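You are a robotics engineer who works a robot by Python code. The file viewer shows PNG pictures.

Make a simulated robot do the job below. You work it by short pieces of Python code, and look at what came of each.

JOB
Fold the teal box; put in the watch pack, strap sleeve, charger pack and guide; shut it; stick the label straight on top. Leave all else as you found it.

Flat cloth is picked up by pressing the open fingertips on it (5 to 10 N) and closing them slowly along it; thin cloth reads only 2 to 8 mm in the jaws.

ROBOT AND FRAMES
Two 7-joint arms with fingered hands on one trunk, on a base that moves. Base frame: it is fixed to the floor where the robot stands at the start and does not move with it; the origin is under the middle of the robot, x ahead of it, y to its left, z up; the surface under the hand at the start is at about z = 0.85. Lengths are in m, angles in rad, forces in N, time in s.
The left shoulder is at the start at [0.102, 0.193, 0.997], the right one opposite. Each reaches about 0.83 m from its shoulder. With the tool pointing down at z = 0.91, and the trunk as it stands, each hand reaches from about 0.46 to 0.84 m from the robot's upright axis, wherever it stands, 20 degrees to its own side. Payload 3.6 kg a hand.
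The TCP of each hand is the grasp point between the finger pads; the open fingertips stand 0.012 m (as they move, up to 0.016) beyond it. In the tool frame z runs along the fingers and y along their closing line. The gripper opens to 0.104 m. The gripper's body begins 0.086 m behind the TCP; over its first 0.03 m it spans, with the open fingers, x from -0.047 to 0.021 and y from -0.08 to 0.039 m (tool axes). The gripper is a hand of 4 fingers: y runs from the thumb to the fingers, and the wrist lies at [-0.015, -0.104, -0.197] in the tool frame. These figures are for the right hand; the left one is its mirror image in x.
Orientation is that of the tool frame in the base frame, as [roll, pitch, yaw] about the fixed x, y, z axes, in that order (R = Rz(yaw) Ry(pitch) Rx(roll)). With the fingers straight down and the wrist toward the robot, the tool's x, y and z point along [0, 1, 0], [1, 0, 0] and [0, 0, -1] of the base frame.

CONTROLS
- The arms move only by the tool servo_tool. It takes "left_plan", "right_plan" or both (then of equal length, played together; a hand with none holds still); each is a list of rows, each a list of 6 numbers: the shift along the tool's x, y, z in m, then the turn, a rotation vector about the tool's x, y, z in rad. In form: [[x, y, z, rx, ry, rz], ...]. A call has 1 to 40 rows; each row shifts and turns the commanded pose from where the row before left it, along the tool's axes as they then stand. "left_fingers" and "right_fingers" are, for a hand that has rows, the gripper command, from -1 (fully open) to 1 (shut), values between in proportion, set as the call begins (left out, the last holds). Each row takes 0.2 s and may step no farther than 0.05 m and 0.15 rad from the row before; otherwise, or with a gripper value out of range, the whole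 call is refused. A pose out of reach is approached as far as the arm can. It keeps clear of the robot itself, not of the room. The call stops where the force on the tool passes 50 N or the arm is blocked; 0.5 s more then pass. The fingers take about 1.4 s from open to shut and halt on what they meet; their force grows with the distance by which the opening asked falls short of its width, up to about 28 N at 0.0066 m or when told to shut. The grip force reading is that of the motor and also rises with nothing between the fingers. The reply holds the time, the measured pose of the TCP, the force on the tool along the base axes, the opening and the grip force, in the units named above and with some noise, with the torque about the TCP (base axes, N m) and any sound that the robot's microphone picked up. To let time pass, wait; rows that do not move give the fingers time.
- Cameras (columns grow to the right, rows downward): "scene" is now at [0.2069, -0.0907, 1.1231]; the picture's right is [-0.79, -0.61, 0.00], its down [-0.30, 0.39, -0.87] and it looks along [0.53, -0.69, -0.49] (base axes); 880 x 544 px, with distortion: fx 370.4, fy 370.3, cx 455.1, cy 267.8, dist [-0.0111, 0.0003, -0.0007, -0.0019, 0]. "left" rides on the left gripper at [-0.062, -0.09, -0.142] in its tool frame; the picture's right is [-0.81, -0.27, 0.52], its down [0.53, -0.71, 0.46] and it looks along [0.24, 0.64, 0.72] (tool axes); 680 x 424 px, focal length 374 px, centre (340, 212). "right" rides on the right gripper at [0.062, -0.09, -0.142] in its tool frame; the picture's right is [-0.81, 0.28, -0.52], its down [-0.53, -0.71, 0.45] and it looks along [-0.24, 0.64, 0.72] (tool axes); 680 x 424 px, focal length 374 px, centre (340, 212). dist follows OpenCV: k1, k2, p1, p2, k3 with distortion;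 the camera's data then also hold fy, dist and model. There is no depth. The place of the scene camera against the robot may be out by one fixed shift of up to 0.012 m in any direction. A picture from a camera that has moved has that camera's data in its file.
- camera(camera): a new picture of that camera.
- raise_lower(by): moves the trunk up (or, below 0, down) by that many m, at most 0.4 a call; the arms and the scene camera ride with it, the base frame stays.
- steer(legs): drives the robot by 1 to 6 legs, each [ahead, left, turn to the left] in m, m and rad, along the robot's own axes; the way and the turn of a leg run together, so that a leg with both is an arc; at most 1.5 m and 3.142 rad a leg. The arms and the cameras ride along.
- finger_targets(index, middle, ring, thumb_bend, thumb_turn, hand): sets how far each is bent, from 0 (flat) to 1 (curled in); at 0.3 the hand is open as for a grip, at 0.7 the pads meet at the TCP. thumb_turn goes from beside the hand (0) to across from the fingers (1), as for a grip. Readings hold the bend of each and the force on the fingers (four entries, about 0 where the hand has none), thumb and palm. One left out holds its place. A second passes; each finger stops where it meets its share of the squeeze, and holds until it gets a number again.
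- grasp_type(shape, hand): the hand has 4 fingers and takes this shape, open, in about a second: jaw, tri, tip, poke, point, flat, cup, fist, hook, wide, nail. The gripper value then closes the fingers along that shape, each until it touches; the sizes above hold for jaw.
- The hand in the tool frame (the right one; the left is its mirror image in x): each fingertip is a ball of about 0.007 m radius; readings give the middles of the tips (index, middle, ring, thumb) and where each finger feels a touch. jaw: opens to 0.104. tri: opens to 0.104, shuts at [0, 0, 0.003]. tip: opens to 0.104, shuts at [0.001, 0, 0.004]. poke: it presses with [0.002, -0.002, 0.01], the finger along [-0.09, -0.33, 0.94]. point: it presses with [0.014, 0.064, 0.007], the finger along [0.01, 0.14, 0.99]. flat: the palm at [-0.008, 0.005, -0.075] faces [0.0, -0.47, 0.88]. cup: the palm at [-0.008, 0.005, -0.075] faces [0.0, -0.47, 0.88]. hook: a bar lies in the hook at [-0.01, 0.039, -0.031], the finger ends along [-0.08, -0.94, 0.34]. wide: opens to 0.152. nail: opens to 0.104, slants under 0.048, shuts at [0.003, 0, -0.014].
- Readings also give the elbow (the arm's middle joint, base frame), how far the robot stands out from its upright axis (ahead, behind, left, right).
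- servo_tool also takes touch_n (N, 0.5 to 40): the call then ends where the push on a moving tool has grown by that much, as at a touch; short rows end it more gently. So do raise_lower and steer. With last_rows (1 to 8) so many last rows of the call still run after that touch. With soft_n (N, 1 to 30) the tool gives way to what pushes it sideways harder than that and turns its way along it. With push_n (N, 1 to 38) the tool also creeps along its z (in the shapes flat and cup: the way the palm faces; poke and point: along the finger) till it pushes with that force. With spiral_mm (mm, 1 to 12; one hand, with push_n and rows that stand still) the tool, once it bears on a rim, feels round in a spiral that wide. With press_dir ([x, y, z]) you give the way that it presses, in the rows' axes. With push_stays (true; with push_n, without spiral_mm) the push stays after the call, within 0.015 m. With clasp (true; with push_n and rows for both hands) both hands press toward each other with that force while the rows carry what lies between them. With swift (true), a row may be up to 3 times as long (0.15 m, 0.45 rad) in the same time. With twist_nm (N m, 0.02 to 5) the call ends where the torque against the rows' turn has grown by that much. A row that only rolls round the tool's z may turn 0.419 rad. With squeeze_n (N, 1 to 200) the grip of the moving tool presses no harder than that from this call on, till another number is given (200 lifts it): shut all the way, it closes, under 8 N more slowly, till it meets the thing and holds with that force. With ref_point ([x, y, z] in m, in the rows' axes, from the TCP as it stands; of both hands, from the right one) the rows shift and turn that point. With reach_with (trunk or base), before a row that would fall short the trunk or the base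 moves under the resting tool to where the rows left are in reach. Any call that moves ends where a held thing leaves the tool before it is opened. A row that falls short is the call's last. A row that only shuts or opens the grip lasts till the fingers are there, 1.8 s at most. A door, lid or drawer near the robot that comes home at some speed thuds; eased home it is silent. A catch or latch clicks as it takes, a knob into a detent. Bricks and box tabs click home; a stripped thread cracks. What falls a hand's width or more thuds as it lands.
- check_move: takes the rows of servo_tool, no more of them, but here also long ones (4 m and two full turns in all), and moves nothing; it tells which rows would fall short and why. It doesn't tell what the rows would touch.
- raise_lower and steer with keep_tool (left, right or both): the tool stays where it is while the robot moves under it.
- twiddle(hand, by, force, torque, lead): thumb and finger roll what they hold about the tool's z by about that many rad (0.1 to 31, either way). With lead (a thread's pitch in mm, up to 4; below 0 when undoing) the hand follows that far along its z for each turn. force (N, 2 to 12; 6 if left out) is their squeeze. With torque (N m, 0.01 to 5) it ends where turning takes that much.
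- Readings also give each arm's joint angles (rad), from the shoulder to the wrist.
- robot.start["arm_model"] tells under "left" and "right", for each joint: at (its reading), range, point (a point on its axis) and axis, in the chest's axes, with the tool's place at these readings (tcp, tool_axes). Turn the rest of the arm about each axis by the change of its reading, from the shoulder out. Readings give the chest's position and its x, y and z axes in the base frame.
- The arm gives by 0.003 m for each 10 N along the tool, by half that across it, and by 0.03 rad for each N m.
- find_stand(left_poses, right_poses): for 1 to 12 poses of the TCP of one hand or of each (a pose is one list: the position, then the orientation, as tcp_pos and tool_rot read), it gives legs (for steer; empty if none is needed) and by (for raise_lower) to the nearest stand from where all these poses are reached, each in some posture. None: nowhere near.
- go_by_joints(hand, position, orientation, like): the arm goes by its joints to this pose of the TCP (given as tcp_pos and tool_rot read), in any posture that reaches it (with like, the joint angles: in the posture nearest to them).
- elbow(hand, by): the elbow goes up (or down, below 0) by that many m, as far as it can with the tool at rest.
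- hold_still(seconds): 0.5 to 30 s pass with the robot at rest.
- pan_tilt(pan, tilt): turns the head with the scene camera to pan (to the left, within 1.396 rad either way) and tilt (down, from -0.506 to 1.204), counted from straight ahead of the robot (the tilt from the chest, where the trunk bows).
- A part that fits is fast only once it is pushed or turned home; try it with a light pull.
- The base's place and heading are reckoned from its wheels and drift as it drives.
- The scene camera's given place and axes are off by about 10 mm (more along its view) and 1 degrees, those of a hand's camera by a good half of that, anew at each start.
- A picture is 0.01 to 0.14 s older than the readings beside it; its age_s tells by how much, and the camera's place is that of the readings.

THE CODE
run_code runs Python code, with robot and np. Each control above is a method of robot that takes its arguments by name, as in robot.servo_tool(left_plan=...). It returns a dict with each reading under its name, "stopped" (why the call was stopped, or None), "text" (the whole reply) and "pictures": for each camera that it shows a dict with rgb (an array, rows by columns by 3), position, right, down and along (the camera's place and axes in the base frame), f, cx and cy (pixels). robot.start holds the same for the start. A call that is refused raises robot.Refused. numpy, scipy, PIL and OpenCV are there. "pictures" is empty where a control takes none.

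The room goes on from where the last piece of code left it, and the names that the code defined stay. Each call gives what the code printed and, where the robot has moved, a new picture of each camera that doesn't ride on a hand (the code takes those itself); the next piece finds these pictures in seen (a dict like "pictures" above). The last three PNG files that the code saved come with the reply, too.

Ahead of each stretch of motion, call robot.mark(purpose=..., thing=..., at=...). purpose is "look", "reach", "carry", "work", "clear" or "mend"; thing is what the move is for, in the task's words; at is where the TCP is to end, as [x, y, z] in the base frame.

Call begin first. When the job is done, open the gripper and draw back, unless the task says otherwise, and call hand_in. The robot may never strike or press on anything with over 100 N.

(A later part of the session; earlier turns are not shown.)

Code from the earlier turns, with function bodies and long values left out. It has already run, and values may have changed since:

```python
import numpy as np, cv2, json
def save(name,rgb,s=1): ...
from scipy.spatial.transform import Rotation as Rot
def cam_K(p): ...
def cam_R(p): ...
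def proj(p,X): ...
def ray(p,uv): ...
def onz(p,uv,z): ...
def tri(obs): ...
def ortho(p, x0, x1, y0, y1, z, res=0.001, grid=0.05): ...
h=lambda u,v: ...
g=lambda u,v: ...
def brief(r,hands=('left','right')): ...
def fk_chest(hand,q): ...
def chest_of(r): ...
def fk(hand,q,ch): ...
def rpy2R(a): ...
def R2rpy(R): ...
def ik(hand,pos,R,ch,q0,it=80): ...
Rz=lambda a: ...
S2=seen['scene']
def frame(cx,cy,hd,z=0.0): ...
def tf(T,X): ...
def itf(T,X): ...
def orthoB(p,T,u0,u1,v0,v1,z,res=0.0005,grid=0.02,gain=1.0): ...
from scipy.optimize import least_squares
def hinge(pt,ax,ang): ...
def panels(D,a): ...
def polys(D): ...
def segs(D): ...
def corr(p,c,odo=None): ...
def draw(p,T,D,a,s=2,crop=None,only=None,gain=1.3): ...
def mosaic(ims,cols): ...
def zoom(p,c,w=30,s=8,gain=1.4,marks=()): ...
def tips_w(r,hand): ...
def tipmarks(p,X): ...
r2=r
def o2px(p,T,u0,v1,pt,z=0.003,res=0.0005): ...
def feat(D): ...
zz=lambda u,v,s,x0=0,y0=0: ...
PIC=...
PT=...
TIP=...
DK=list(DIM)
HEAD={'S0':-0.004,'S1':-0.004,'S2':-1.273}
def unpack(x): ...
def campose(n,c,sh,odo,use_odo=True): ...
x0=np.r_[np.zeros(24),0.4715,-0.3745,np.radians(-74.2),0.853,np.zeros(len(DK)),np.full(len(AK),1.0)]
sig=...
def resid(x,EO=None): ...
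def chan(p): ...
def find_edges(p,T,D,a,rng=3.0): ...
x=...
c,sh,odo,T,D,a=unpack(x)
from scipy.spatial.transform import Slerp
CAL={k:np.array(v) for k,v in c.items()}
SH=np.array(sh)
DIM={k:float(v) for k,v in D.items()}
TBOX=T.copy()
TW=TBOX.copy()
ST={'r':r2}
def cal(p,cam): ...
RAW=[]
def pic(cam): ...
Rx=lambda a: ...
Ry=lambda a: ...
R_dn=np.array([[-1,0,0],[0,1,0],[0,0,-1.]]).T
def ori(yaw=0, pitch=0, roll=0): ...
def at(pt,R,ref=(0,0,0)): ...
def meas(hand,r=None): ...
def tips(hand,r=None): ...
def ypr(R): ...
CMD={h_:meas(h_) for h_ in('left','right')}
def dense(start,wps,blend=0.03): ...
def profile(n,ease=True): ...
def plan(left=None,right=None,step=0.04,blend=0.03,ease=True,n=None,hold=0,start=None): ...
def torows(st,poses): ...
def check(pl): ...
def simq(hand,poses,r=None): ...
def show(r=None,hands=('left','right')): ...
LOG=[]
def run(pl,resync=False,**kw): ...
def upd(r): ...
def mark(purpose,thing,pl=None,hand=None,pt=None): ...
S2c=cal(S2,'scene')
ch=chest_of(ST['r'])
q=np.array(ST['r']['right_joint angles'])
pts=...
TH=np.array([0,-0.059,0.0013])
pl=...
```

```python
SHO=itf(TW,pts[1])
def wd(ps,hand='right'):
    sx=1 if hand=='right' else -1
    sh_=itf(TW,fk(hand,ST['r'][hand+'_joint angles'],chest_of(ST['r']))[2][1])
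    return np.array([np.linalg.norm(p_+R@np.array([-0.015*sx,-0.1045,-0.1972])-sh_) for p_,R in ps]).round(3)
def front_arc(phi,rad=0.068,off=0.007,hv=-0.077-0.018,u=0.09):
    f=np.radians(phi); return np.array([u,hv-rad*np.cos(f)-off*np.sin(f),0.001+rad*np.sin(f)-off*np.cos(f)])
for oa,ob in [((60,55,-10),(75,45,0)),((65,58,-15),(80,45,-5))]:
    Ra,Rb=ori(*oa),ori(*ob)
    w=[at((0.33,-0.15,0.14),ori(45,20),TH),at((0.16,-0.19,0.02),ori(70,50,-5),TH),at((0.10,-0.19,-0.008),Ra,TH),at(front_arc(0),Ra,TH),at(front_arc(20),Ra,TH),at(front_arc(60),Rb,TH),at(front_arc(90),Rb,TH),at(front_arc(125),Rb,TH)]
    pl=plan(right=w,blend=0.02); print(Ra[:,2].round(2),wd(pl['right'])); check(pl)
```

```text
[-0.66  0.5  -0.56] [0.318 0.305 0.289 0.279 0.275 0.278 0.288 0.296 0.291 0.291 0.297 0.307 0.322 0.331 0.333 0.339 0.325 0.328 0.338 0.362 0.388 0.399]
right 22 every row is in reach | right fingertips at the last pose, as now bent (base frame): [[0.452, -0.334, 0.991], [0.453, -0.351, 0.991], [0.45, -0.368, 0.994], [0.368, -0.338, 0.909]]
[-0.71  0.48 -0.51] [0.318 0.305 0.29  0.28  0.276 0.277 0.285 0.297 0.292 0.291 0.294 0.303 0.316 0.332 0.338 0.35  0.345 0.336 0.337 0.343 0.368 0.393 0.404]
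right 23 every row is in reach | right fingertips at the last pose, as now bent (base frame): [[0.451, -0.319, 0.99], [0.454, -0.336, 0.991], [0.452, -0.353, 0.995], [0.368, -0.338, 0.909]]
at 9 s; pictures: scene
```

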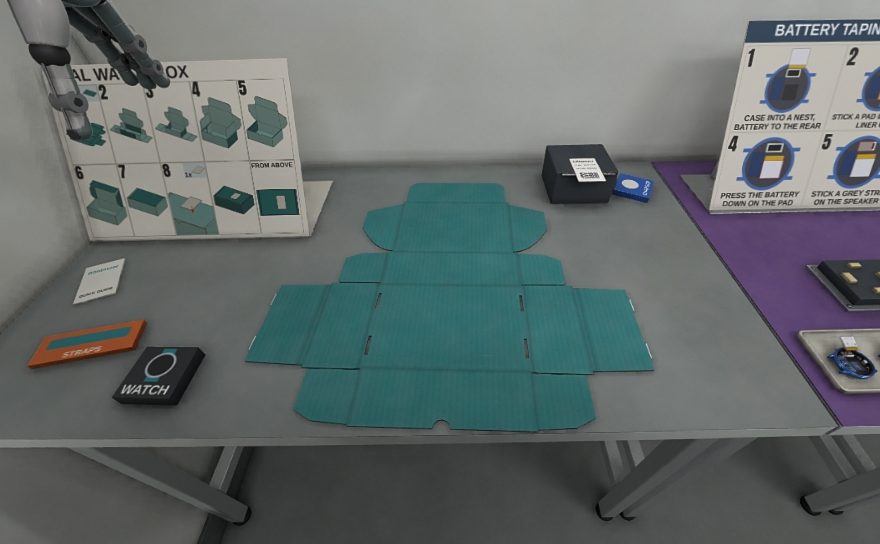

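```python
Ra=ori(60,55,-10); RLh=ori(-80,1)
pl=plan(left=[at((-0.17,0.03,0.17),ori(-55)),at((-0.10,0.025,0.03),RLh)],
        right=[at((0.33,-0.15,0.14),ori(45,20),TH),at((0.19,-0.185,0.045),ori(68,48,-5),TH),at((0.10,-0.197,0.005),Ra,TH)],blend=0.06,step=0.045)
print(wd(pl['right'])); check(pl)
ok=all('every row' in robot.check_move(**{h_+'_plan':torows(CMD[h_],pl[h_])})['text'] for h_ in pl)
if ok:
    mark('reach','teal box',pl,'left'); run(pl); show()
    Sa,La,Ra_=pic('scene'),pic('left'),pic('right')
    save('a.png',draw(Sa,TBOX,DIM,{},1.6)); save('b.png',mosaic([draw(La,TBOX,DIM,{},1.3),draw(Ra_,TBOX,DIM,{},1.3)],2))
```

```text
[0.317 0.303 0.287 0.277 0.276 0.282 0.293 0.293 0.292 0.296 0.306 0.315 0.314 0.317 0.32 ]
left 15 every row is in reach | left fingertips at the last pose, as now bent (base frame): [[0.519, -0.394, 0.877], [0.525, -0.41, 0.876], [0.531, -0.426, 0.88], [0.628, -0.352, 0.876]]
right 15 every row is in reach | right fingertips at the last pose, as now bent (base frame): [[0.398, -0.206, 0.946], [0.394, -0.223, 0.949], [0.387, -0.238, 0.955], [0.326, -0.209, 0.854]]
t 12.3 stopped: None {"left joints allow a turn about the tool's z of": [1.396, -2.967], "right joints allow a turn about the tool's z of": [0.698, -2.443]}
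  left tcp [-100.9   23.6   29.8] cmd err [-0.9 -1.4 -0.2] ypr [-80.    0.9  -0.2] F [-0.3  0.6  0.4] gap 0.1034 ff [0.0, 0.0, 0.0, 0.1, 0.0, 0.0] bend [0.3, 0.3, 0.3, 0.3, 0.97]
     tips [[-42.5, 27.4, 27.6], [-45.1, 44.8, 26.1], [-47.0, 61.7, 29.8], [-159.0, 13.4, 27.0]] elbow [-310. -249.  190.] q [ 1.25  0.52 -0.74  1.36  1.4  -1.37 -0.96]
  right tcp [  67.  -187.5   54. ] cmd err [-0.3  0.5  0.7] ypr [59.9 54.8 -9.9] F [-0.4  0.6  0.6] gap 0.1035 ff [0.0, 0.1, 0.0, 0.0, 0.0, 0.0] bend [0.3, 0.3, 0.3, 0.3, 0.97]
     tips [[29.2, -181.8, 98.1], [36.2, -166.5, 101.3], [48.2, -153.9, 106.6], [99.9, -196.5, 5.8]] elbow [ 301. -577.   92.] q [-0.16  0.22  0.05  2.22  1.77 -0.9  -1.68]
at 12 s; pictures: scene, a.png, b.png
```

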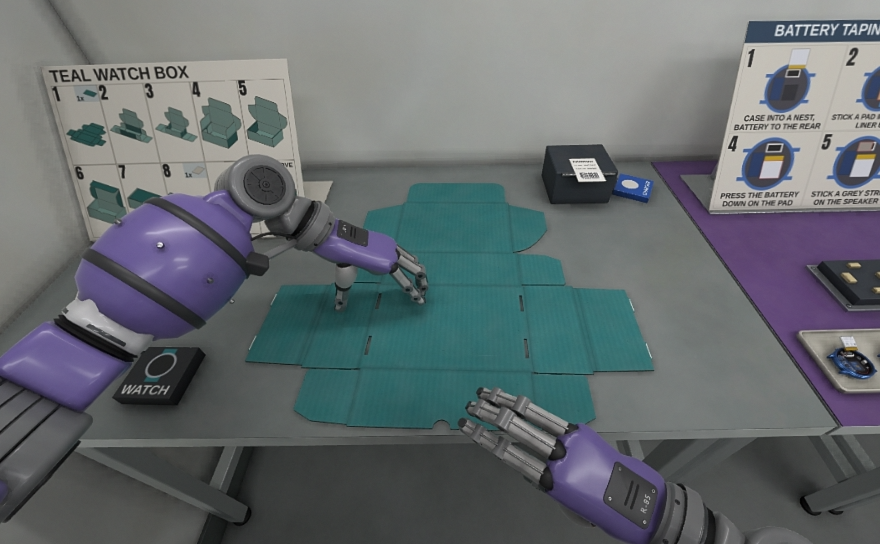

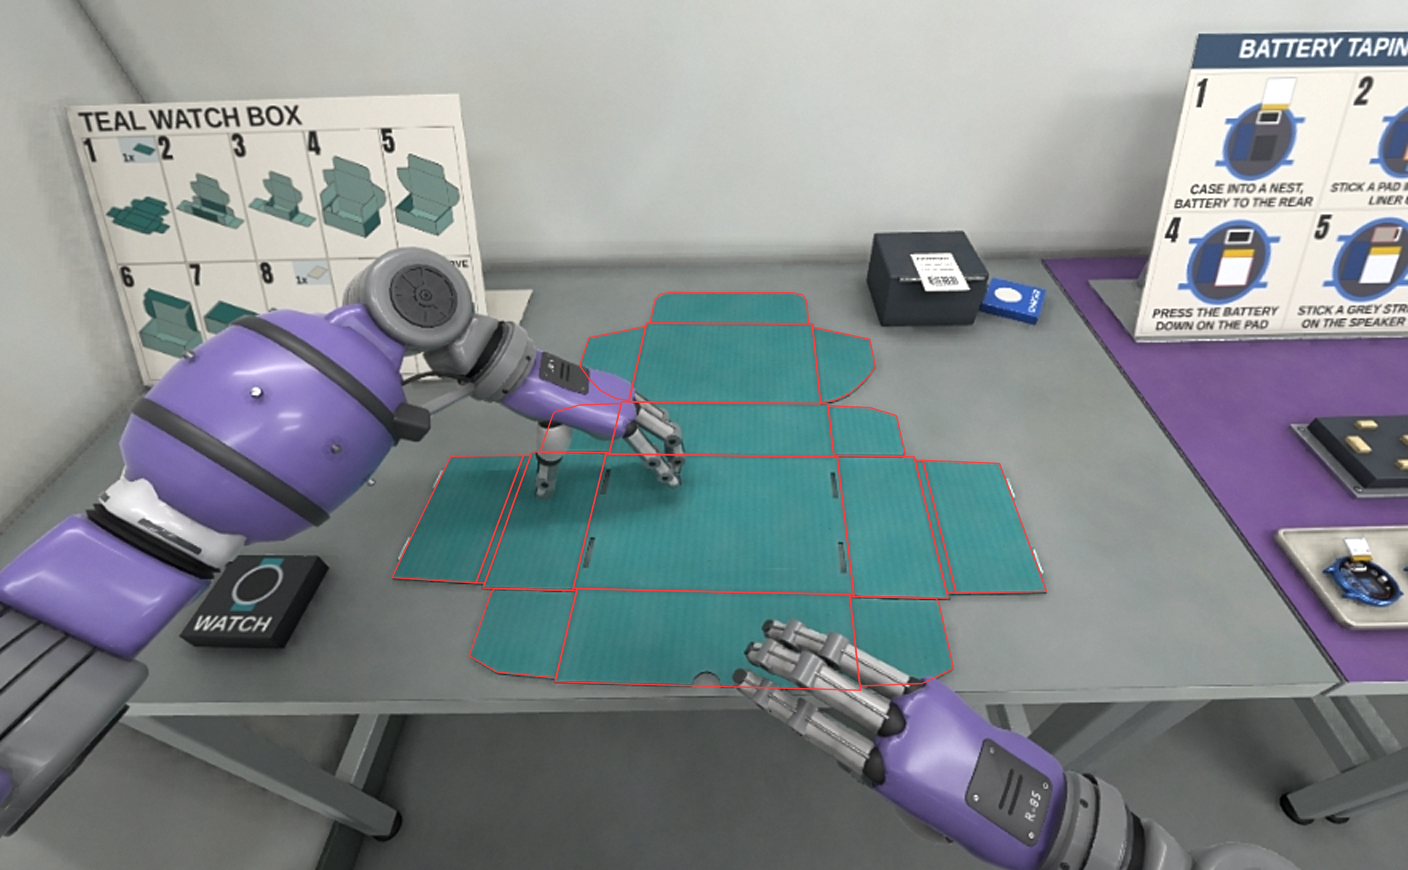

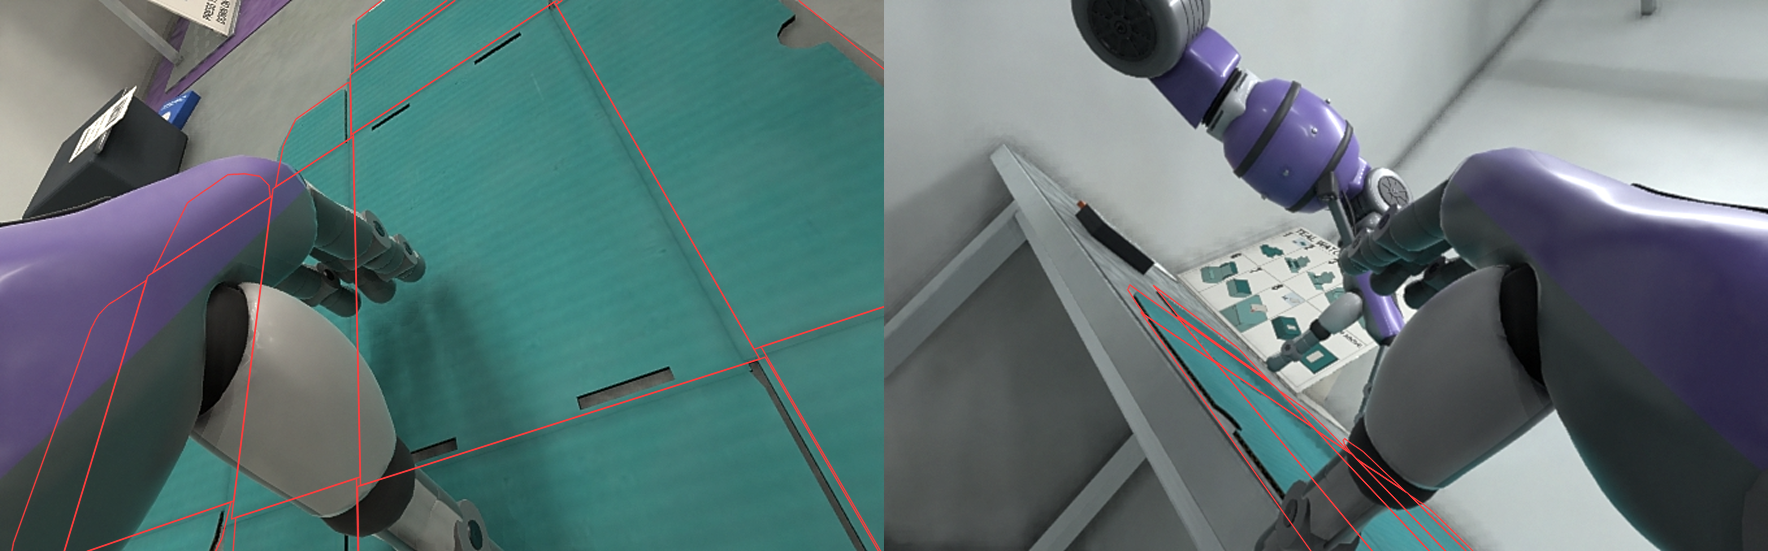

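```python
ra=ST['r']
mkL=tipmarks(Sa,tips_w(ra,'left')); mkR=tipmarks(Sa,tips_w(ra,'right')); print(np.round(mkL,1),np.round(mkR,1))
mk3=tipmarks(Ra_,tips_w(ra,'left')); print(np.round(mk3,1))
mk4=tipmarks(La,tips_w(ra,'left'));mk5=tipmarks(Ra_,tips_w(ra,'right')); print(np.round(mk4,1),np.round(mk5,1))
save('tips.png',mosaic([zoom(Sa,(415,285),30,9,marks=mkL),zoom(Sa,(342,295),30,9,marks=mkL),zoom(Sa,(480,410),30,9,marks=mkR),zoom(Ra_,(320,265),45,6,marks=mk3),zoom(La,(295,210),45,6,marks=mk4),zoom(Ra_,(320,390),45,6,marks=mk5)],3))
```

```text
[[419.6 297.3   4.7]
 [419.2 289.2   4.6]
 [418.9 279.3   4.5]
 [340.8 303.6   4.7]] [[464.5 418.7   7.3]
 [471.9 402.1   7.1]
 [484.1 387.9   7. ]
 [528.  466.9   6.3]]
[[362.2 337.    6.6]
 [366.9 341.8   6.3]
 [374.5 342.9   6.1]
 [299.6 277.3   5.5]]
[[313.7 203.3  12.4]
 [291.1 220.4  12. ]
 [264.3 231.5  11.9]
 [371.5 435.3  19.1]] [[356.5 198.9  12.1]
 [379.  213.8  11.8]
 [406.7 226.5  11.8]
 [295.8 421.8  18.5]]
at 12 s; pictures: tips.png
```

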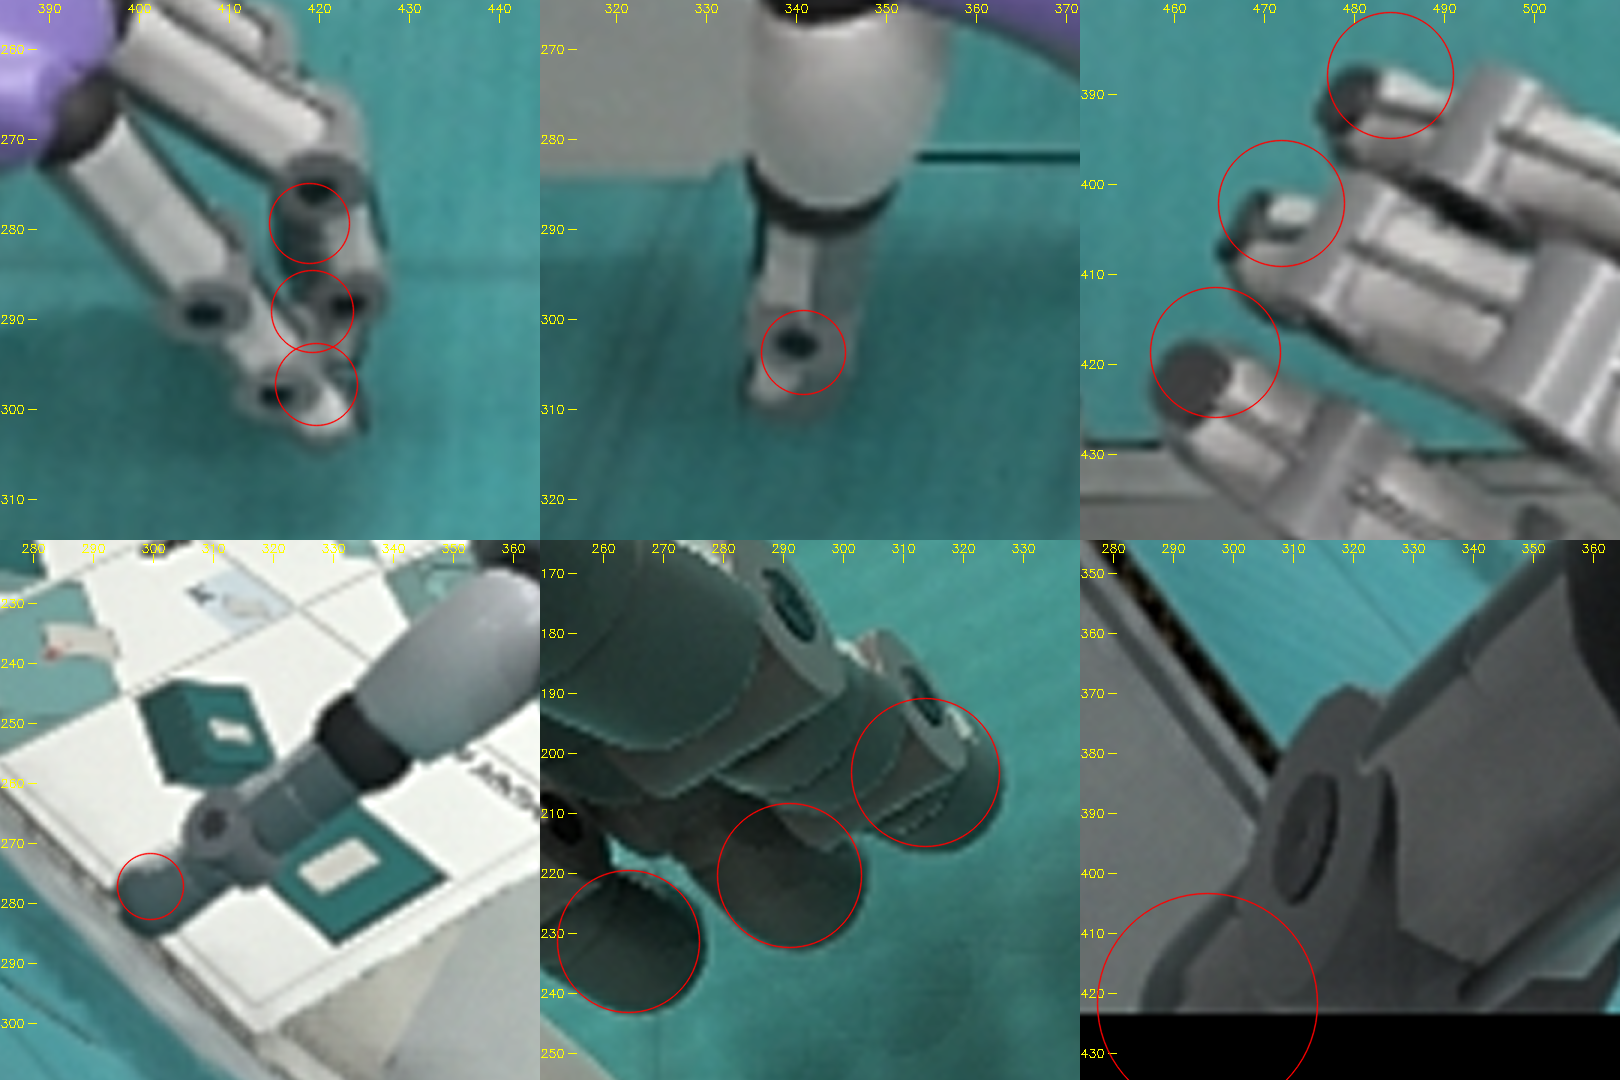

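```python
PIC.update({'Sa':(RAW[Sa['id']][1],'scene',0),'La':(RAW[La['id']][1],'left',0),'Ra':(RAW[Ra_['id']][1],'right',0)}); HEAD['Sa']=-1.273
TIP+= [('Sa',tips_w(ra,'left')[[0,3]],[(420,299.3),(340.3,306)]),('Sa',tips_w(ra,'right')[:3],[(464.5,425),(472.3,408.5),(483,393)]),('Ra',tips_w(ra,'left')[3:],[(300,280)]),
       ('La',tips_w(ra,'left')[:3],[(315,204.5),(292,220.5),(265.3,231.5)])]
PT['La']=dict(sFL=zz(626,388,1.3),sFR=zz(497,48,1.3),sBR=zz(390,117,1.3))
NP=list(PIC); nx=len(x0)
def unpack2(y): return unpack(y[:nx]),{n:y[nx+6*i:nx+6*i+6] for i,n in enumerate(NP)}
DIM0={k:DIM[k]-x[28+i] for i,k in enumerate(DK)}
def unpack(x):
    c={'scene':x[0:6],'left':x[6:12],'right':x[12:18]}; sh=x[18:21]; odo=x[21:24]
    T=frame(x[24],x[25],x[26],x[27]); D={k:DIM0[k]+x[28+i] for i,k in enumerate(DK)}; n=28+len(DK)
    return c,sh,odo,T,D,{}
sig2=np.r_[sig,np.tile([.0007]*3+[.002]*3,len(NP))]; y0=np.r_[x0,np.zeros(6*len(NP))]
def cams2(y):
    (c,sh,odo,T,D,a),nz=unpack2(y)
    return {n:corr(campose(n,c,sh,odo),nz[n]) for n in PIC},{n:corr(campose(n,c,sh,odo,False),nz[n]) for n in PIC},T,D
def resid2(y,EO):
    cp,cq,T,D=cams2(y); F=feat(D); R_=[(y-y0)/sig2]; c,sh,odo=unpack(y)[:3]
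    for n,d in PT.items():
        X=tf(T,[[F[k][1][0]*1e-3,F[k][1][1]*1e-3,0] for k in d]); R_.append((proj(cp[n],X)-np.array(list(d.values()))).ravel()/1.0)
    for n,X,uv in TIP:
        own=PIC[n][1]!='scene' and n!='Ra'
        R_.append((proj(campose(n,c,sh,odo,False) if own else cq[n],X)-np.array(uv)).ravel()/1.0)
    SG=segs(D); E0=tf(T,[[s[1][0]*1e-3,s[1][1]*1e-3,0] for s in SG]); E1=tf(T,[[s[2][0]*1e-3,s[2][1]*1e-3,0] for s in SG])
    for n,(si,t,uv,nr) in EO.items():
        if len(si): R_.append(((proj(cp[n],E0[si]*(1-t[:,None])+E1[si]*t[:,None])-uv)*nr).sum(1)/0.8)
    return np.concatenate(R_)
y=np.r_[x,np.zeros(6*len(NP))]
for it in range(3):
    cp,cq,T,D=cams2(y)
    EO={n:find_edges(cp[n],T,D,{},5 if (n in('La','Ra') and it<2) else 2.5) for n in PIC if n!='Sa'}
    sol=least_squares(resid2,y,x_scale=sig2.clip(0,3),loss='soft_l1',args=(EO,),max_nfev=15); y=sol.x
    print({n:len(v[0]) for n,v in EO.items()},np.sqrt(np.mean(sol.fun**2)))
(c,sh,odo,T,D,a),nz=unpack2(y); cp,cq,T,D=cams2(y)
print(c,sh,odo,y[24:28]); print({k:round(float(v),1) for k,v in D.items()}); print({n:(v*1000).round(1).tolist() for n,v in nz.items()})
for n,X,uv in TIP: print(n,(proj(campose(n,c,sh,odo,False),X)-np.array(uv)).round(1).tolist())
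```

```text
{'S0': 163, 'S1': 124, 'P0': 100, 'S2': 182, 'L1': 61, 'R1': 75, 'La': 30, 'Ra': 38} 0.5162225247760467
{'S0': 162, 'S1': 124, 'P0': 100, 'S2': 182, 'L1': 61, 'R1': 78, 'La': 50, 'Ra': 42} 0.479294563243133
{'S0': 162, 'S1': 124, 'P0': 100, 'S2': 182, 'L1': 61, 'R1': 78, 'La': 50, 'Ra': 45} 0.4318812743122449
{'scene': array([ 0.0075, -0.0005,  0.0131, -0.0026,  0.002 , -0.0275]), 'left': array([ 0.0035, -0.0056,  0.0045,  0.0053,  0.0056,  0.0011]), 'right': array([-0.0022, -0.0036,  0.0004,  0.0006, -0.0019, -0.0054])} [-0.0009 -0.0005 -0.0019] [ 0.0035 -0.0141  0.0405] [ 0.4731 -0.3806 -1.3249  0.8531]
{'A': 118.3, 'B': 76.4, 'H': 78.0, 'Ae': 115.0, 'E': 187.4, 'Hs': 77.5, 'Rg': 7.5, 'Hi': 75.6, 'Al': 106.8, 'Ld': 149.5, 'Wg': 175.6, 'Af': 102.3, 'Fl': 72.2, 'Bi0': 73.5, 'Bi1': 70.5, 'So': 78.5, 'sl': 111.8}
{'S0': [0.1, 0.1, 0.1, 0.4, 0.1, -0.3], 'S1': [-0.1, 2.3, -3.2, 1.9, -1.0, -1.3], 'P0': [0.6, -0.2, 0.5, 1.0, -1.9, -0.6], 'S2': [-0.2, -0.5, 0.5, -0.9, 1.3, 0.6], 'L1': [-0.3, 0.1, 0.2, 0.1, 1.5, -0.9], 'R1': [-0.0, 0.3, -0.4, 0.3, 0.9, -0.3], 'Sa': [0.2, -0.5, 0.2, -1.1, -0.2, 0.6], 'La': [0.0, -0.8, -0.1, -0.5, -0.3, 0.6], 'Ra': [0.2, -0.3, -0.0, -2.0, -0.7, 0.8]}
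S2 [[-0.6, -0.7], [-1.0, 0.2], [-0.6, -0.3], [-1.6, -1.2]]
L1 [[0.9, -1.2], [1.1, 0.3], [0.7, 0.4]]
R1 [[-0.8, -0.9], [-0.9, -0.1], [0.6, 2.6]]
S0 [[0.2, 0.9], [-0.3, 0.4], [0.5, -0.3], [1.3, -1.0]]
Sa [[-0.1, 0.2], [0.3, -0.3]]
Sa [[0.4, -2.0], [0.0, -2.2], [1.6, -1.1]]
Ra [[0.9, -0.7]]
La [[-0.7, -0.5], [-0.5, 0.6], [-0.8, 0.6]]
at 12 s; pictures: none, as the robot has not moved
```

```python
CAL={k:np.array(v) for k,v in c.items()}; SH=np.array(sh); DIM={k:float(v) for k,v in D.items()}
def set_TW(Tn):
    global TW
    for h_ in CMD:
        p_,R=CMD[h_]; CMD[h_]=(itf(Tn,tf(TW,p_)),Tn[:3,:3].T@TW[:3,:3]@R)
    TW=Tn
TBOX=T.copy(); Tn=T.copy(); Tn[2,3]=0.850; set_TW(Tn)
print('table edge',itf(TW,onz(cal(S2,'scene'),[zz(400,878,2),zz(900,869,2),zz(1300,862,2)],0.85)))
p_,R=CMD['left']
pl=plan(left=[(np.array([p_[0],p_[1],0.016]),R)],step=0.008)
mark('reach','teal box',pl); run(pl); show(hands=['left'])
p_,R=CMD['left']
pl=plan(left=[(p_,R)],n=1,hold=3)
mark('work','teal box',pl); run(pl,push_n=8,push_stays=True,resync=True); show(hands=['left'])
print(ST['r']['text'])
```

```text
table edge [[-0.288  -0.1758 -0.    ]
 [ 0.0114 -0.1612  0.    ]
 [ 0.2497 -0.1514  0.    ]]
t 12.9 stopped: None {"left joints allow a turn about the tool's z of": [1.222, -3.142]}
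  left tcp [-99.4  18.4  16.7] cmd err [-0.9 -2.9  0.7] ypr [-80.1   0.9  -0.1] F [-0.2  0.9  0.2] gap 0.1034 ff [0.0, 0.0, 0.0, 0.0, 0.1, 0.1] bend [0.3, 0.3, 0.3, 0.3, 0.97]
     tips [[-41.0, 21.9, 14.5], [-43.6, 39.3, 13.0], [-45.4, 56.3, 16.8], [-157.5, 8.3, 13.9]] elbow [-309. -256.  183.] q [ 1.23  0.52 -0.74  1.34  1.4  -1.35 -0.98]
t 14.0 stopped: None {'left_mean force': [0.83, 0.51, 4.97], 'left_still pressing with': 8, 'left_touch': [None, [0.0087, 0.0606, 0.0108], None, [-0.0001, -0.0599, 0.0076]], 'right_mean force': [-0.13, 0.12, 0.24], "left joints allow a turn about the tool's z of": [1.222, -3.142]}
  left tcp [-99.5  19.4  12.5] cmd err [0. 0. 0.] ypr [-80.1   1.5   0.1] F [-1.8 -1.2  8.3] gap 0.1029 ff [0.0, 5.8, 0.1, 0.0, 2.1, 0.0] bend [0.3, 0.3, 0.3, 0.3, 0.97]
     tips [[-41.1, 23.0, 10.9], [-43.1, 40.1, 11.6], [-45.5, 57.3, 13.3], [-158.3, 9.2, 9.8]] elbow [-310. -257.  184.] q [ 1.22  0.52 -0.74  1.34  1.4  -1.34 -1.  ]
time_s: 14.0
left_tcp_pos: [0.5743, -0.3752, 0.8625]
left_tool_rot: [3.115, -0.001, -1.153]
left_ft_force: [1.5, 1.6, 8.3]
left_mean force: [0.83, 0.51, 4.97]
left_still pressing with: 8
left_wrist_torque: [-0.15, 0.19, 0.02]
left_finger_gap: 0.1029
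left_grip_force: 0.0
left_shape: jaw
left_bend: [0.3, 0.3, 0.3, 0.3, 0.97]
left_finger forces: [0.0, 5.8, 0.1, 0.0, 2.1, 0.0]
left_fingertips: [[-0.0065, 0.0581, 0.0031], [0.0107, 0.059, 0.0025], [0.0281, 0.0597, 0.0008], [0.0, -0.0598, 0.0011]]
left_touch: [-, [0.0087, 0.0606, 0.0108], -, [-0.0001, -0.0599, 0.0076]]
left_joint angles: [1.22, 0.517, -0.74, 1.335, 1.398, -1.337, -0.997]
left_elbow: [0.711, -0.0558, 1.0335]
right_tcp_pos: [0.3601, -0.2109, 0.903]
right_tool_rot: [2.185, 0.172, 1.291]
right_ft_force: [-0.1, 0.4, -0.1]
right_mean force: [-0.13, 0.12, 0.24]
right_wrist_torque: [0.02, -0.02, -0.02]
right_finger_gap: 0.1035
right_grip_force: 0.1
right_shape: jaw
right_bend: [0.3, 0.3, 0.3, 0.3, 0.97]
right_finger forces: [0.0, 0.0, 0.1, 0.0, 0.1, 0.0]
right_fingertips: [[0.0063, 0.058, 0.0026], [-0.0107, 0.0592, 0.0038], [-0.0283, 0.0587, -0.0008], [-0.0003, -0.059, 0.0013]]
right_joint angles: [-0.157, 0.223, 0.051, 2.218, 1.773, -0.902, -1.682]
right_elbow: [0.0397, 0.1105, 0.9413]
left joints allow a turn about the tool's z of: [1.222, -3.142]
trunk travel left (down, up): [-0.443, 0.093]
robot x, y, heading: [0.3141, 0.105, -1.273]
stands out: [0.595, 0.26, 0.408, 0.32]
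chest position: [0.3254, 0.0694, 1.2218]
chest axes: [[0.2694, -0.8729, -0.4068], [0.9555, 0.2949, -0.0001], [0.12, -0.3887, 0.9135]]
head pan, tilt: [0.002, 0.799]
at 14 s; pictures: scene
```

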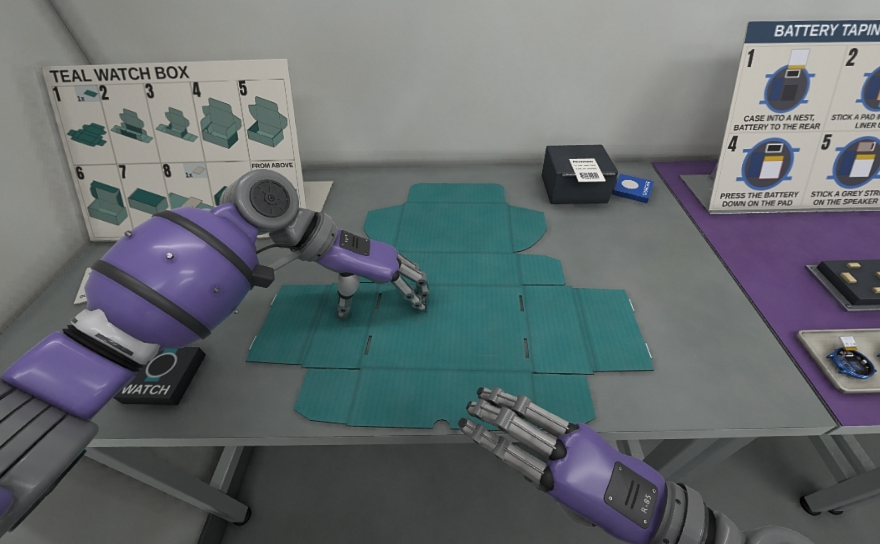

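```python
p_,R=CMD['left']
pl=plan(left=[(p_+[0,-0.020,0],R)],n=4)
mark('work','teal box',pl); run(pl,push_n=8,push_stays=True,resync=True); show()
def fit_pose(pics,T0,a=None,free=(),rng=(4,2.5,2),verbose=True,only=None,fixpose=False):
    a=dict(a or {}); hd=np.arctan2(T0[1,1],T0[0,1]); z0=np.r_[T0[0,3],T0[1,3],hd,[a.get(k,0.) for k in free]]; z=z0.copy(); SG=segs(DIM)
    def un(z):
        aa=dict(a); aa.update({k:z[3+i] for i,k in enumerate(free)}); return frame(z[0],z[1],z[2],T0[2,3]),aa
    for rg in rng:
        T_,aa=un(z); EO=[find_edges(p,T_,DIM,aa,rg) for p in pics]
        if only: EO=[tuple(v[np.array([SG[i][0] in only for i in e[0]],bool)] for v in e) if len(e[0]) else e for e in EO]
        def f(z):
            T_,aa=un(z); P=panels(DIM,aa); R_=[(z-z0)/np.r_[([1e-5]*3 if fixpose else [.02,.02,.1]),[20]*len(free)]]
            E0=np.array([tf(T_@P[s[0]],[s[1][0]*1e-3,s[1][1]*1e-3,0]) for s in SG]); E1=np.array([tf(T_@P[s[0]],[s[2][0]*1e-3,s[2][1]*1e-3,0]) for s in SG])
            for p,(si,t,uv,nr) in zip(pics,EO):
                if len(si): R_.append(((proj(p,E0[si]*(1-t[:,None])+E1[si]*t[:,None])-uv)*nr).sum(1)/0.7)
            return np.concatenate(R_)
        so=least_squares(f,z,x_scale=np.r_[.001,.001,.005,[1]*len(free)],loss='soft_l1'); z=so.x
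    T_,aa=un(z)
    if verbose: print('box at',(itf(TW,T_[:3,3])*1000).round(1),'yaw',round(np.degrees(z[2]-np.arctan2(TW[1,1],TW[0,1])),2),{k:round(float(aa[k]),1) for k in free},'n',[len(e[0]) for e in EO],'rms',np.sqrt(np.mean(so.fun**2)).round(2))
    return T_,aa
def shiftT(T_,du,dv,dyaw=0):
    o=T_[:3,3]+TW[:3,:3]@[du,dv,0]; return frame(o[0],o[1],np.arctan2(T_[1,1],T_[0,1])+np.radians(dyaw),o[2])
Sb,Rb_=pic('scene'),pic('right')
TBOX,_=fit_pose([Sb],shiftT(TBOX,0,-0.018),rng=(5,4,2.5,2))
save('a.png',draw(Sb,TBOX,DIM,{},2,crop=(200,700,150,500))); save('b.png',draw(Rb_,TBOX,DIM,{},1.5))
```

```text
t 15.3 stopped: None {'left_still pressing with': 8, 'left_touch': [None, [0.0085, 0.0644, 0.0113], None, [0.001, -0.0601, 0.0084]], "left joints allow a turn about the tool's z of": [2.094, -2.967]}
  left tcp [-99.3   3.2  12.5] cmd err [0. 0. 0.] ypr [-80.    1.6   0.4] F [0.9 3.8 7.6] gap 0.1029 ff [0.0, 4.6, 0.1, 0.0, 2.2, 0.0] bend [0.3, 0.28, 0.3, 0.28, 0.98]
     tips [[-40.9, 6.9, 11.0], [-40.2, 25.4, 10.7], [-45.4, 41.2, 13.5], [-158.0, -5.9, 9.9]] elbow [-319. -270.  175.] q [ 1.17  0.56 -0.73  1.44  1.39 -1.33 -0.95]
  right tcp [  68.4 -191.6   53.1] cmd err [0.2 0.6 0.8] ypr [59.9 54.8 -9.9] F [ 0.7 -0.3  0.1] gap 0.1035 ff [0.1, 0.0, 0.1, 0.0, 0.1, 0.0] bend [0.3, 0.3, 0.3, 0.3, 0.97]
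     tips [[30.6, -185.9, 97.2], [37.5, -170.6, 100.4], [49.5, -158.0, 105.7], [101.3, -200.6, 4.9]] elbow [ 301. -582.   91.] q [-0.16  0.22  0.05  2.22  1.77 -0.9  -1.68]
box at [ 1.2 -1.4  3.1] yaw -0.07 {} n [162] rms 0.43
at 15 s; pictures: scene, a.png, b.png
```

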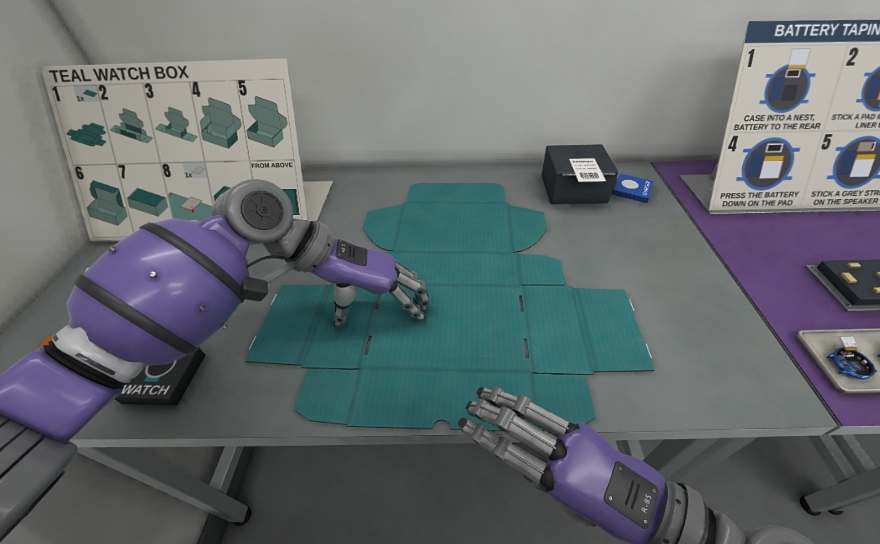

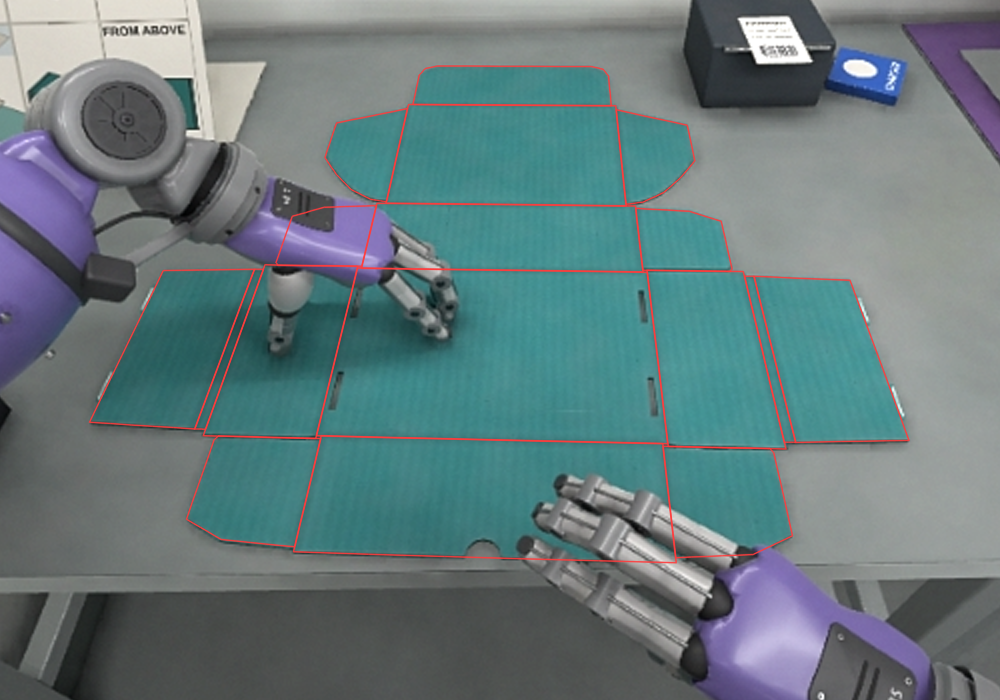

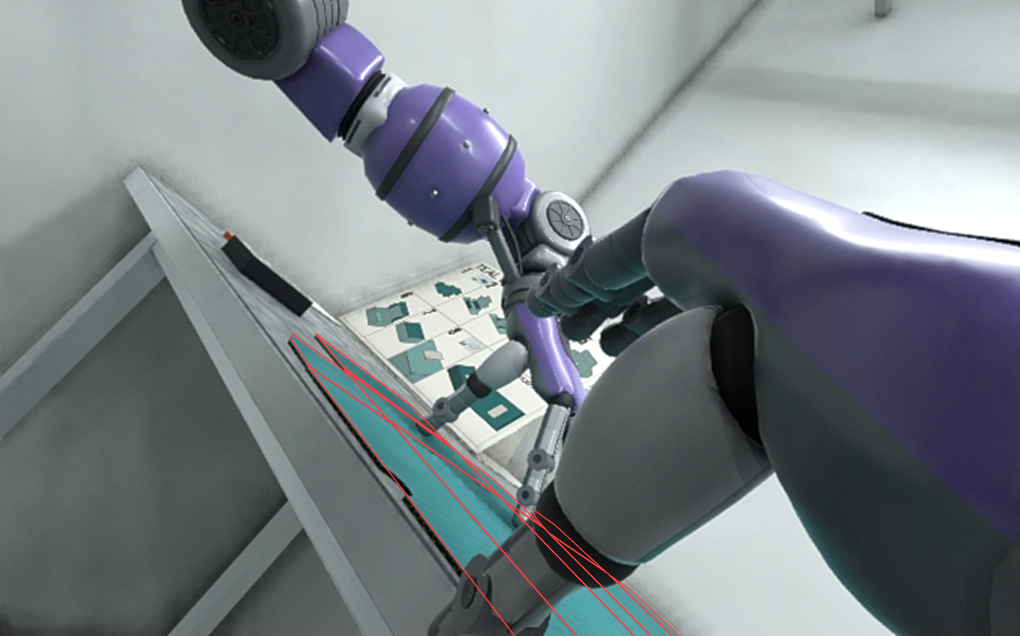

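```python
TBOX=T.copy()
def on_tool(p,uv,r,hand,x=0.0):
    R=rpy2R(r[hand+'_tool_rot']); o=(np.array(p['position'])-np.array(r[hand+'_tcp_pos']))@R; Dd=ray(p,uv)@R
    return o+Dd*((x-o[0])/Dd[:,0])[:,None]
S0c=campose('S0',c,sh,odo,False)
print('thumb: MCP,DIP,ball,nail tip,nail base\n',on_tool(S0c,[(644,175),(649,219.5),(652,243.5),(664.5,251),(664,241)],robot.start,'right',0.0)*1000)
print('index: MCP,PIP,DIP,ball,nail tip\n',on_tool(S0c,[(549,126),(526.3,178.5),(516.5,203.3),(514,215),(505.5,218)],robot.start,'right',0.008)*1000)
rb=ST['r']
def orthoTool(p,r,hand,x,y0=-0.2,y1=0.12,z0=-0.26,z1=0.03,res=0.0003,gain=1.5):
    R=rpy2R(r[hand+'_tool_rot']); Tt=np.eye(4); Tt[:3,0]=R[:,1]; Tt[:3,1]=-R[:,2]; Tt[:3,2]=R[:,0]; Tt[:3,3]=r[hand+'_tcp_pos']
    return orthoB(p,Tt,y0,y1,-z1,-z0,x,res=res,grid=0.02,gain=gain)
save('a.png',orthoTool(S0c,robot.start,'right',0.003))
save('b.png',orthoTool(Rb_,rb,'left',0.0))
```

```text
thumb: MCP,DIP,ball,nail tip,nail base
 [[  0.     -42.059  -48.3174]
 [  0.     -52.2874 -16.1371]
 [  0.     -58.3651   2.2039]
 [  0.     -68.0114   5.9291]
 [  0.     -65.8793  -1.8766]]
index: MCP,PIP,DIP,ball,nail tip
 [[  8.      31.2026 -77.7411]
 [  8.      47.5085 -34.1869]
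 [  8.      55.497  -10.5089]
 [  8.      57.3624   1.0319]
 [  8.      66.062    5.856 ]]
at 15 s; pictures: a.png, b.png
```

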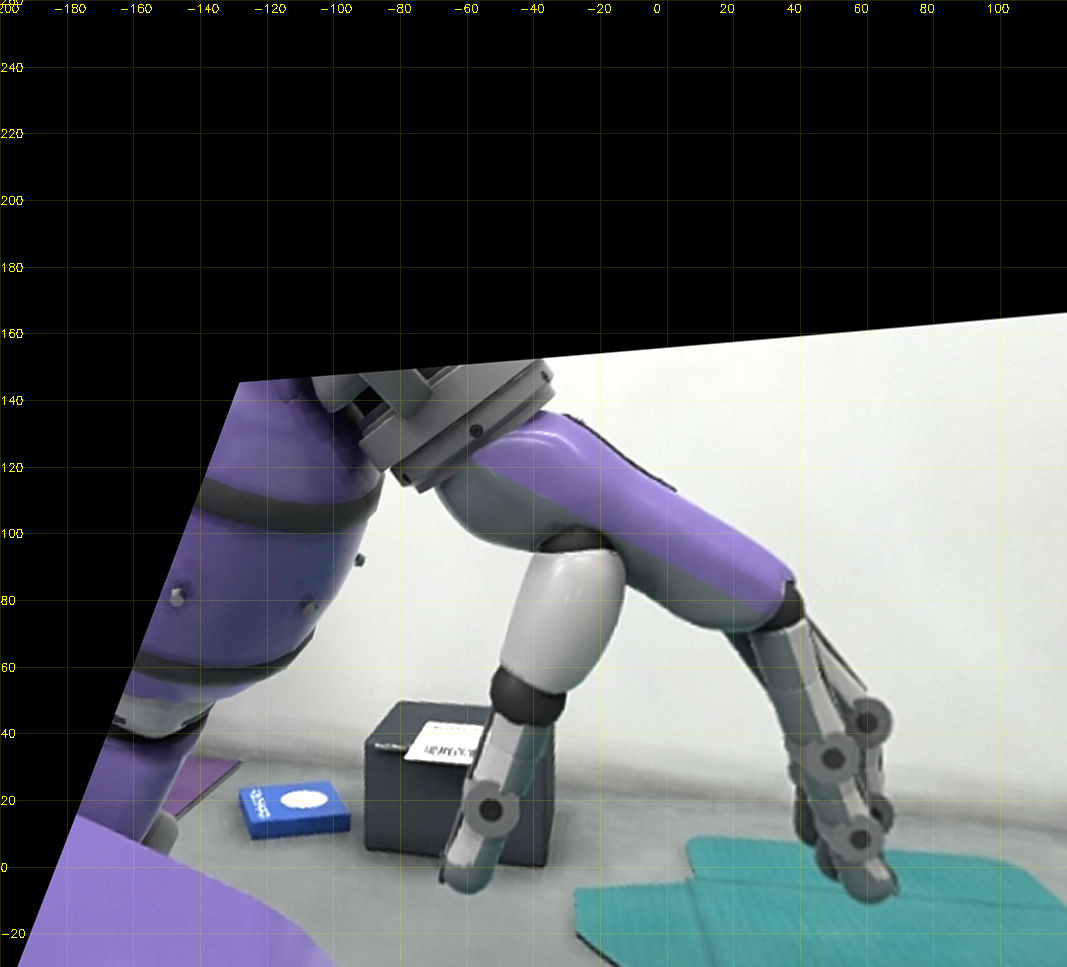

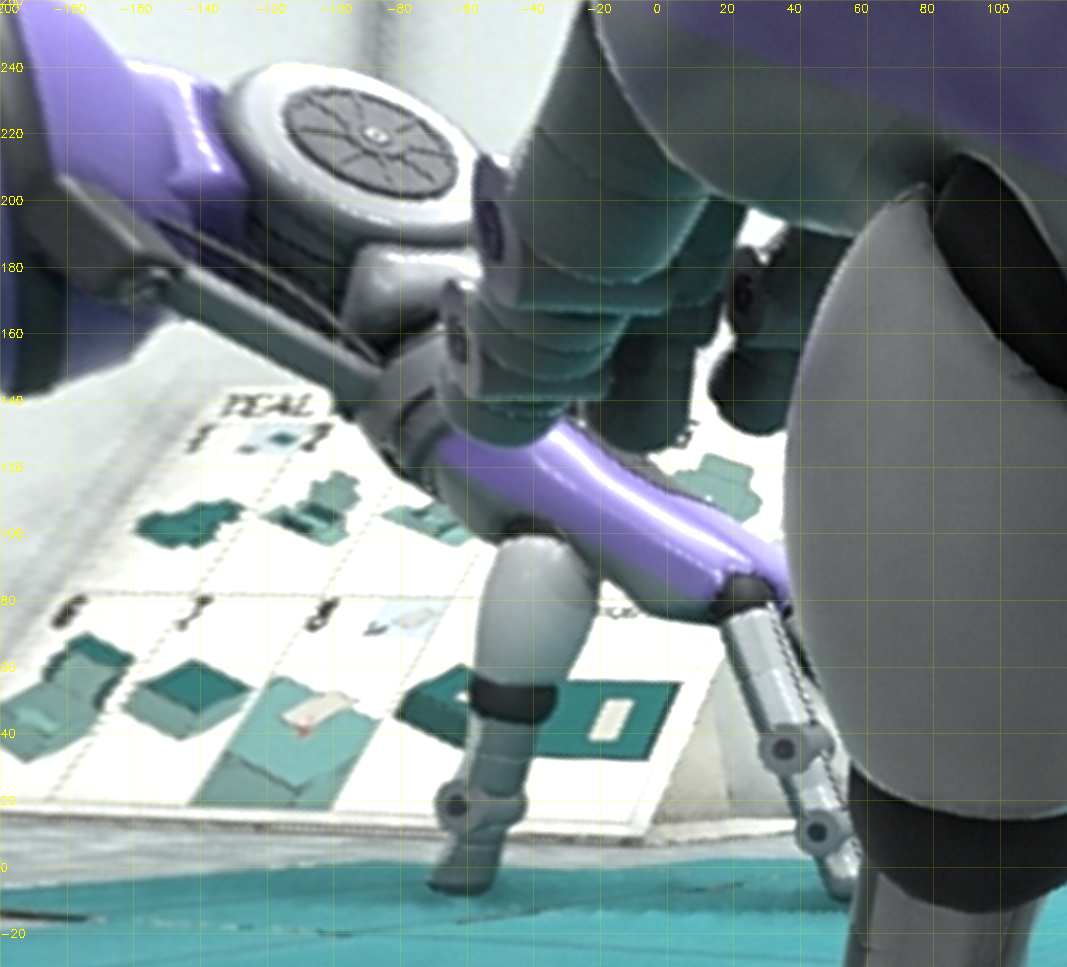

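```python
THn=np.array([0,-0.030,-0.008]); Rs=ori(35,35,0)
pl=plan(right=[at((0.03,-0.185,0.026),ori(45,42,-3),THn),at((-0.03,-0.166,0.024),Rs,THn)],step=0.03)
print(wd(pl['right'])); check(pl)
if 'every row' in robot.check_move(right_plan=torows(CMD['right'],pl['right']))['text']:
    mark('reach','teal box front wall',pl)
    upd(robot.grasp_type(shape='nail',hand='right')); print(ST['r']['right_fingertips'],ST['r']['right_bend'])
    run(pl,right_fingers=0.2); show(); print(ST['r']['right_fingertips'])
    Sc,Lc,Rc=pic('scene'),pic('left'),pic('right')
    save('b.png',mosaic([draw(Lc,TBOX,DIM,{},1.3),draw(Rc,TBOX,DIM,{},1.3)],2))
    save('a.png',draw(Sc,TBOX,DIM,{},3,crop=(280,620,260,544)))
```

```text
[0.317 0.31  0.301 0.294 0.289 0.29  0.296 0.304 0.308]
right 9 every row is in reach | right fingertips at the last pose, as now bent (base frame): [[0.524, -0.258, 0.915], [0.514, -0.272, 0.915], [0.501, -0.283, 0.918], [0.447, -0.199, 0.849]]
[[-0.0004, 0.0582, 0.0015], [-0.0095, -0.0029, -0.0422], [-0.0245, -0.0073, -0.0523], [-0.0003, -0.059, 0.0013]] [0.31, 0.9, 0.93, 0.3, 0.97]
t 20.2 stopped: None {'left_still pressing with': 8, 'left_touch': [None, [0.0086, 0.0623, 0.0119], None, [-0.0039, -0.063, 0.008]], "right joints allow a turn about the tool's z of": [0.873, -3.316]}
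  left tcp [-98.1   0.5  13.5] cmd err [ 1.2 -2.7  1. ] ypr [-80.1   1.6   0.1] F [2.1 0.8 8.6] gap 0.0948 ff [0.1, 4.8, 0.0, 0.0, 3.9, 0.0] bend [0.3, 0.3, 0.3, 0.38, 0.97]
     tips [[-39.7, 4.1, 12.0], [-41.9, 21.2, 11.2], [-44.2, 38.5, 14.4], [-154.0, -10.2, 10.4]] elbow [-318. -268.  176.] q [ 1.17  0.56 -0.73  1.45  1.4  -1.33 -0.95]
  right tcp [ -47.4 -143.9   35.5] cmd err [-0.6 -1.8  0.8] ypr [35.2 34.7  0.1] F [ 0.2 -0.6 -0.4] gap 0.0407 ff [0.0, 0.1, 0.1, 0.1, 0.1, 0.0] bend [0.64, 0.93, 0.95, 0.42, 1.0]
     tips [[-56.1, -132.4, 61.4], [-22.5, -163.0, 71.5], [-5.1, -159.5, 77.3], [-29.8, -170.7, 31.1]] elbow [ 356. -362.   90.] q [ 0.64  0.54 -1.18  2.28  2.62  0.95 -2.18]
[[0.0006, 0.0266, -0.0131], [-0.0092, -0.0041, -0.0466], [-0.0254, -0.0067, -0.0556], [0.0011, -0.0288, -0.0146]]
at 21 s; pictures: scene, b.png, a.png
```

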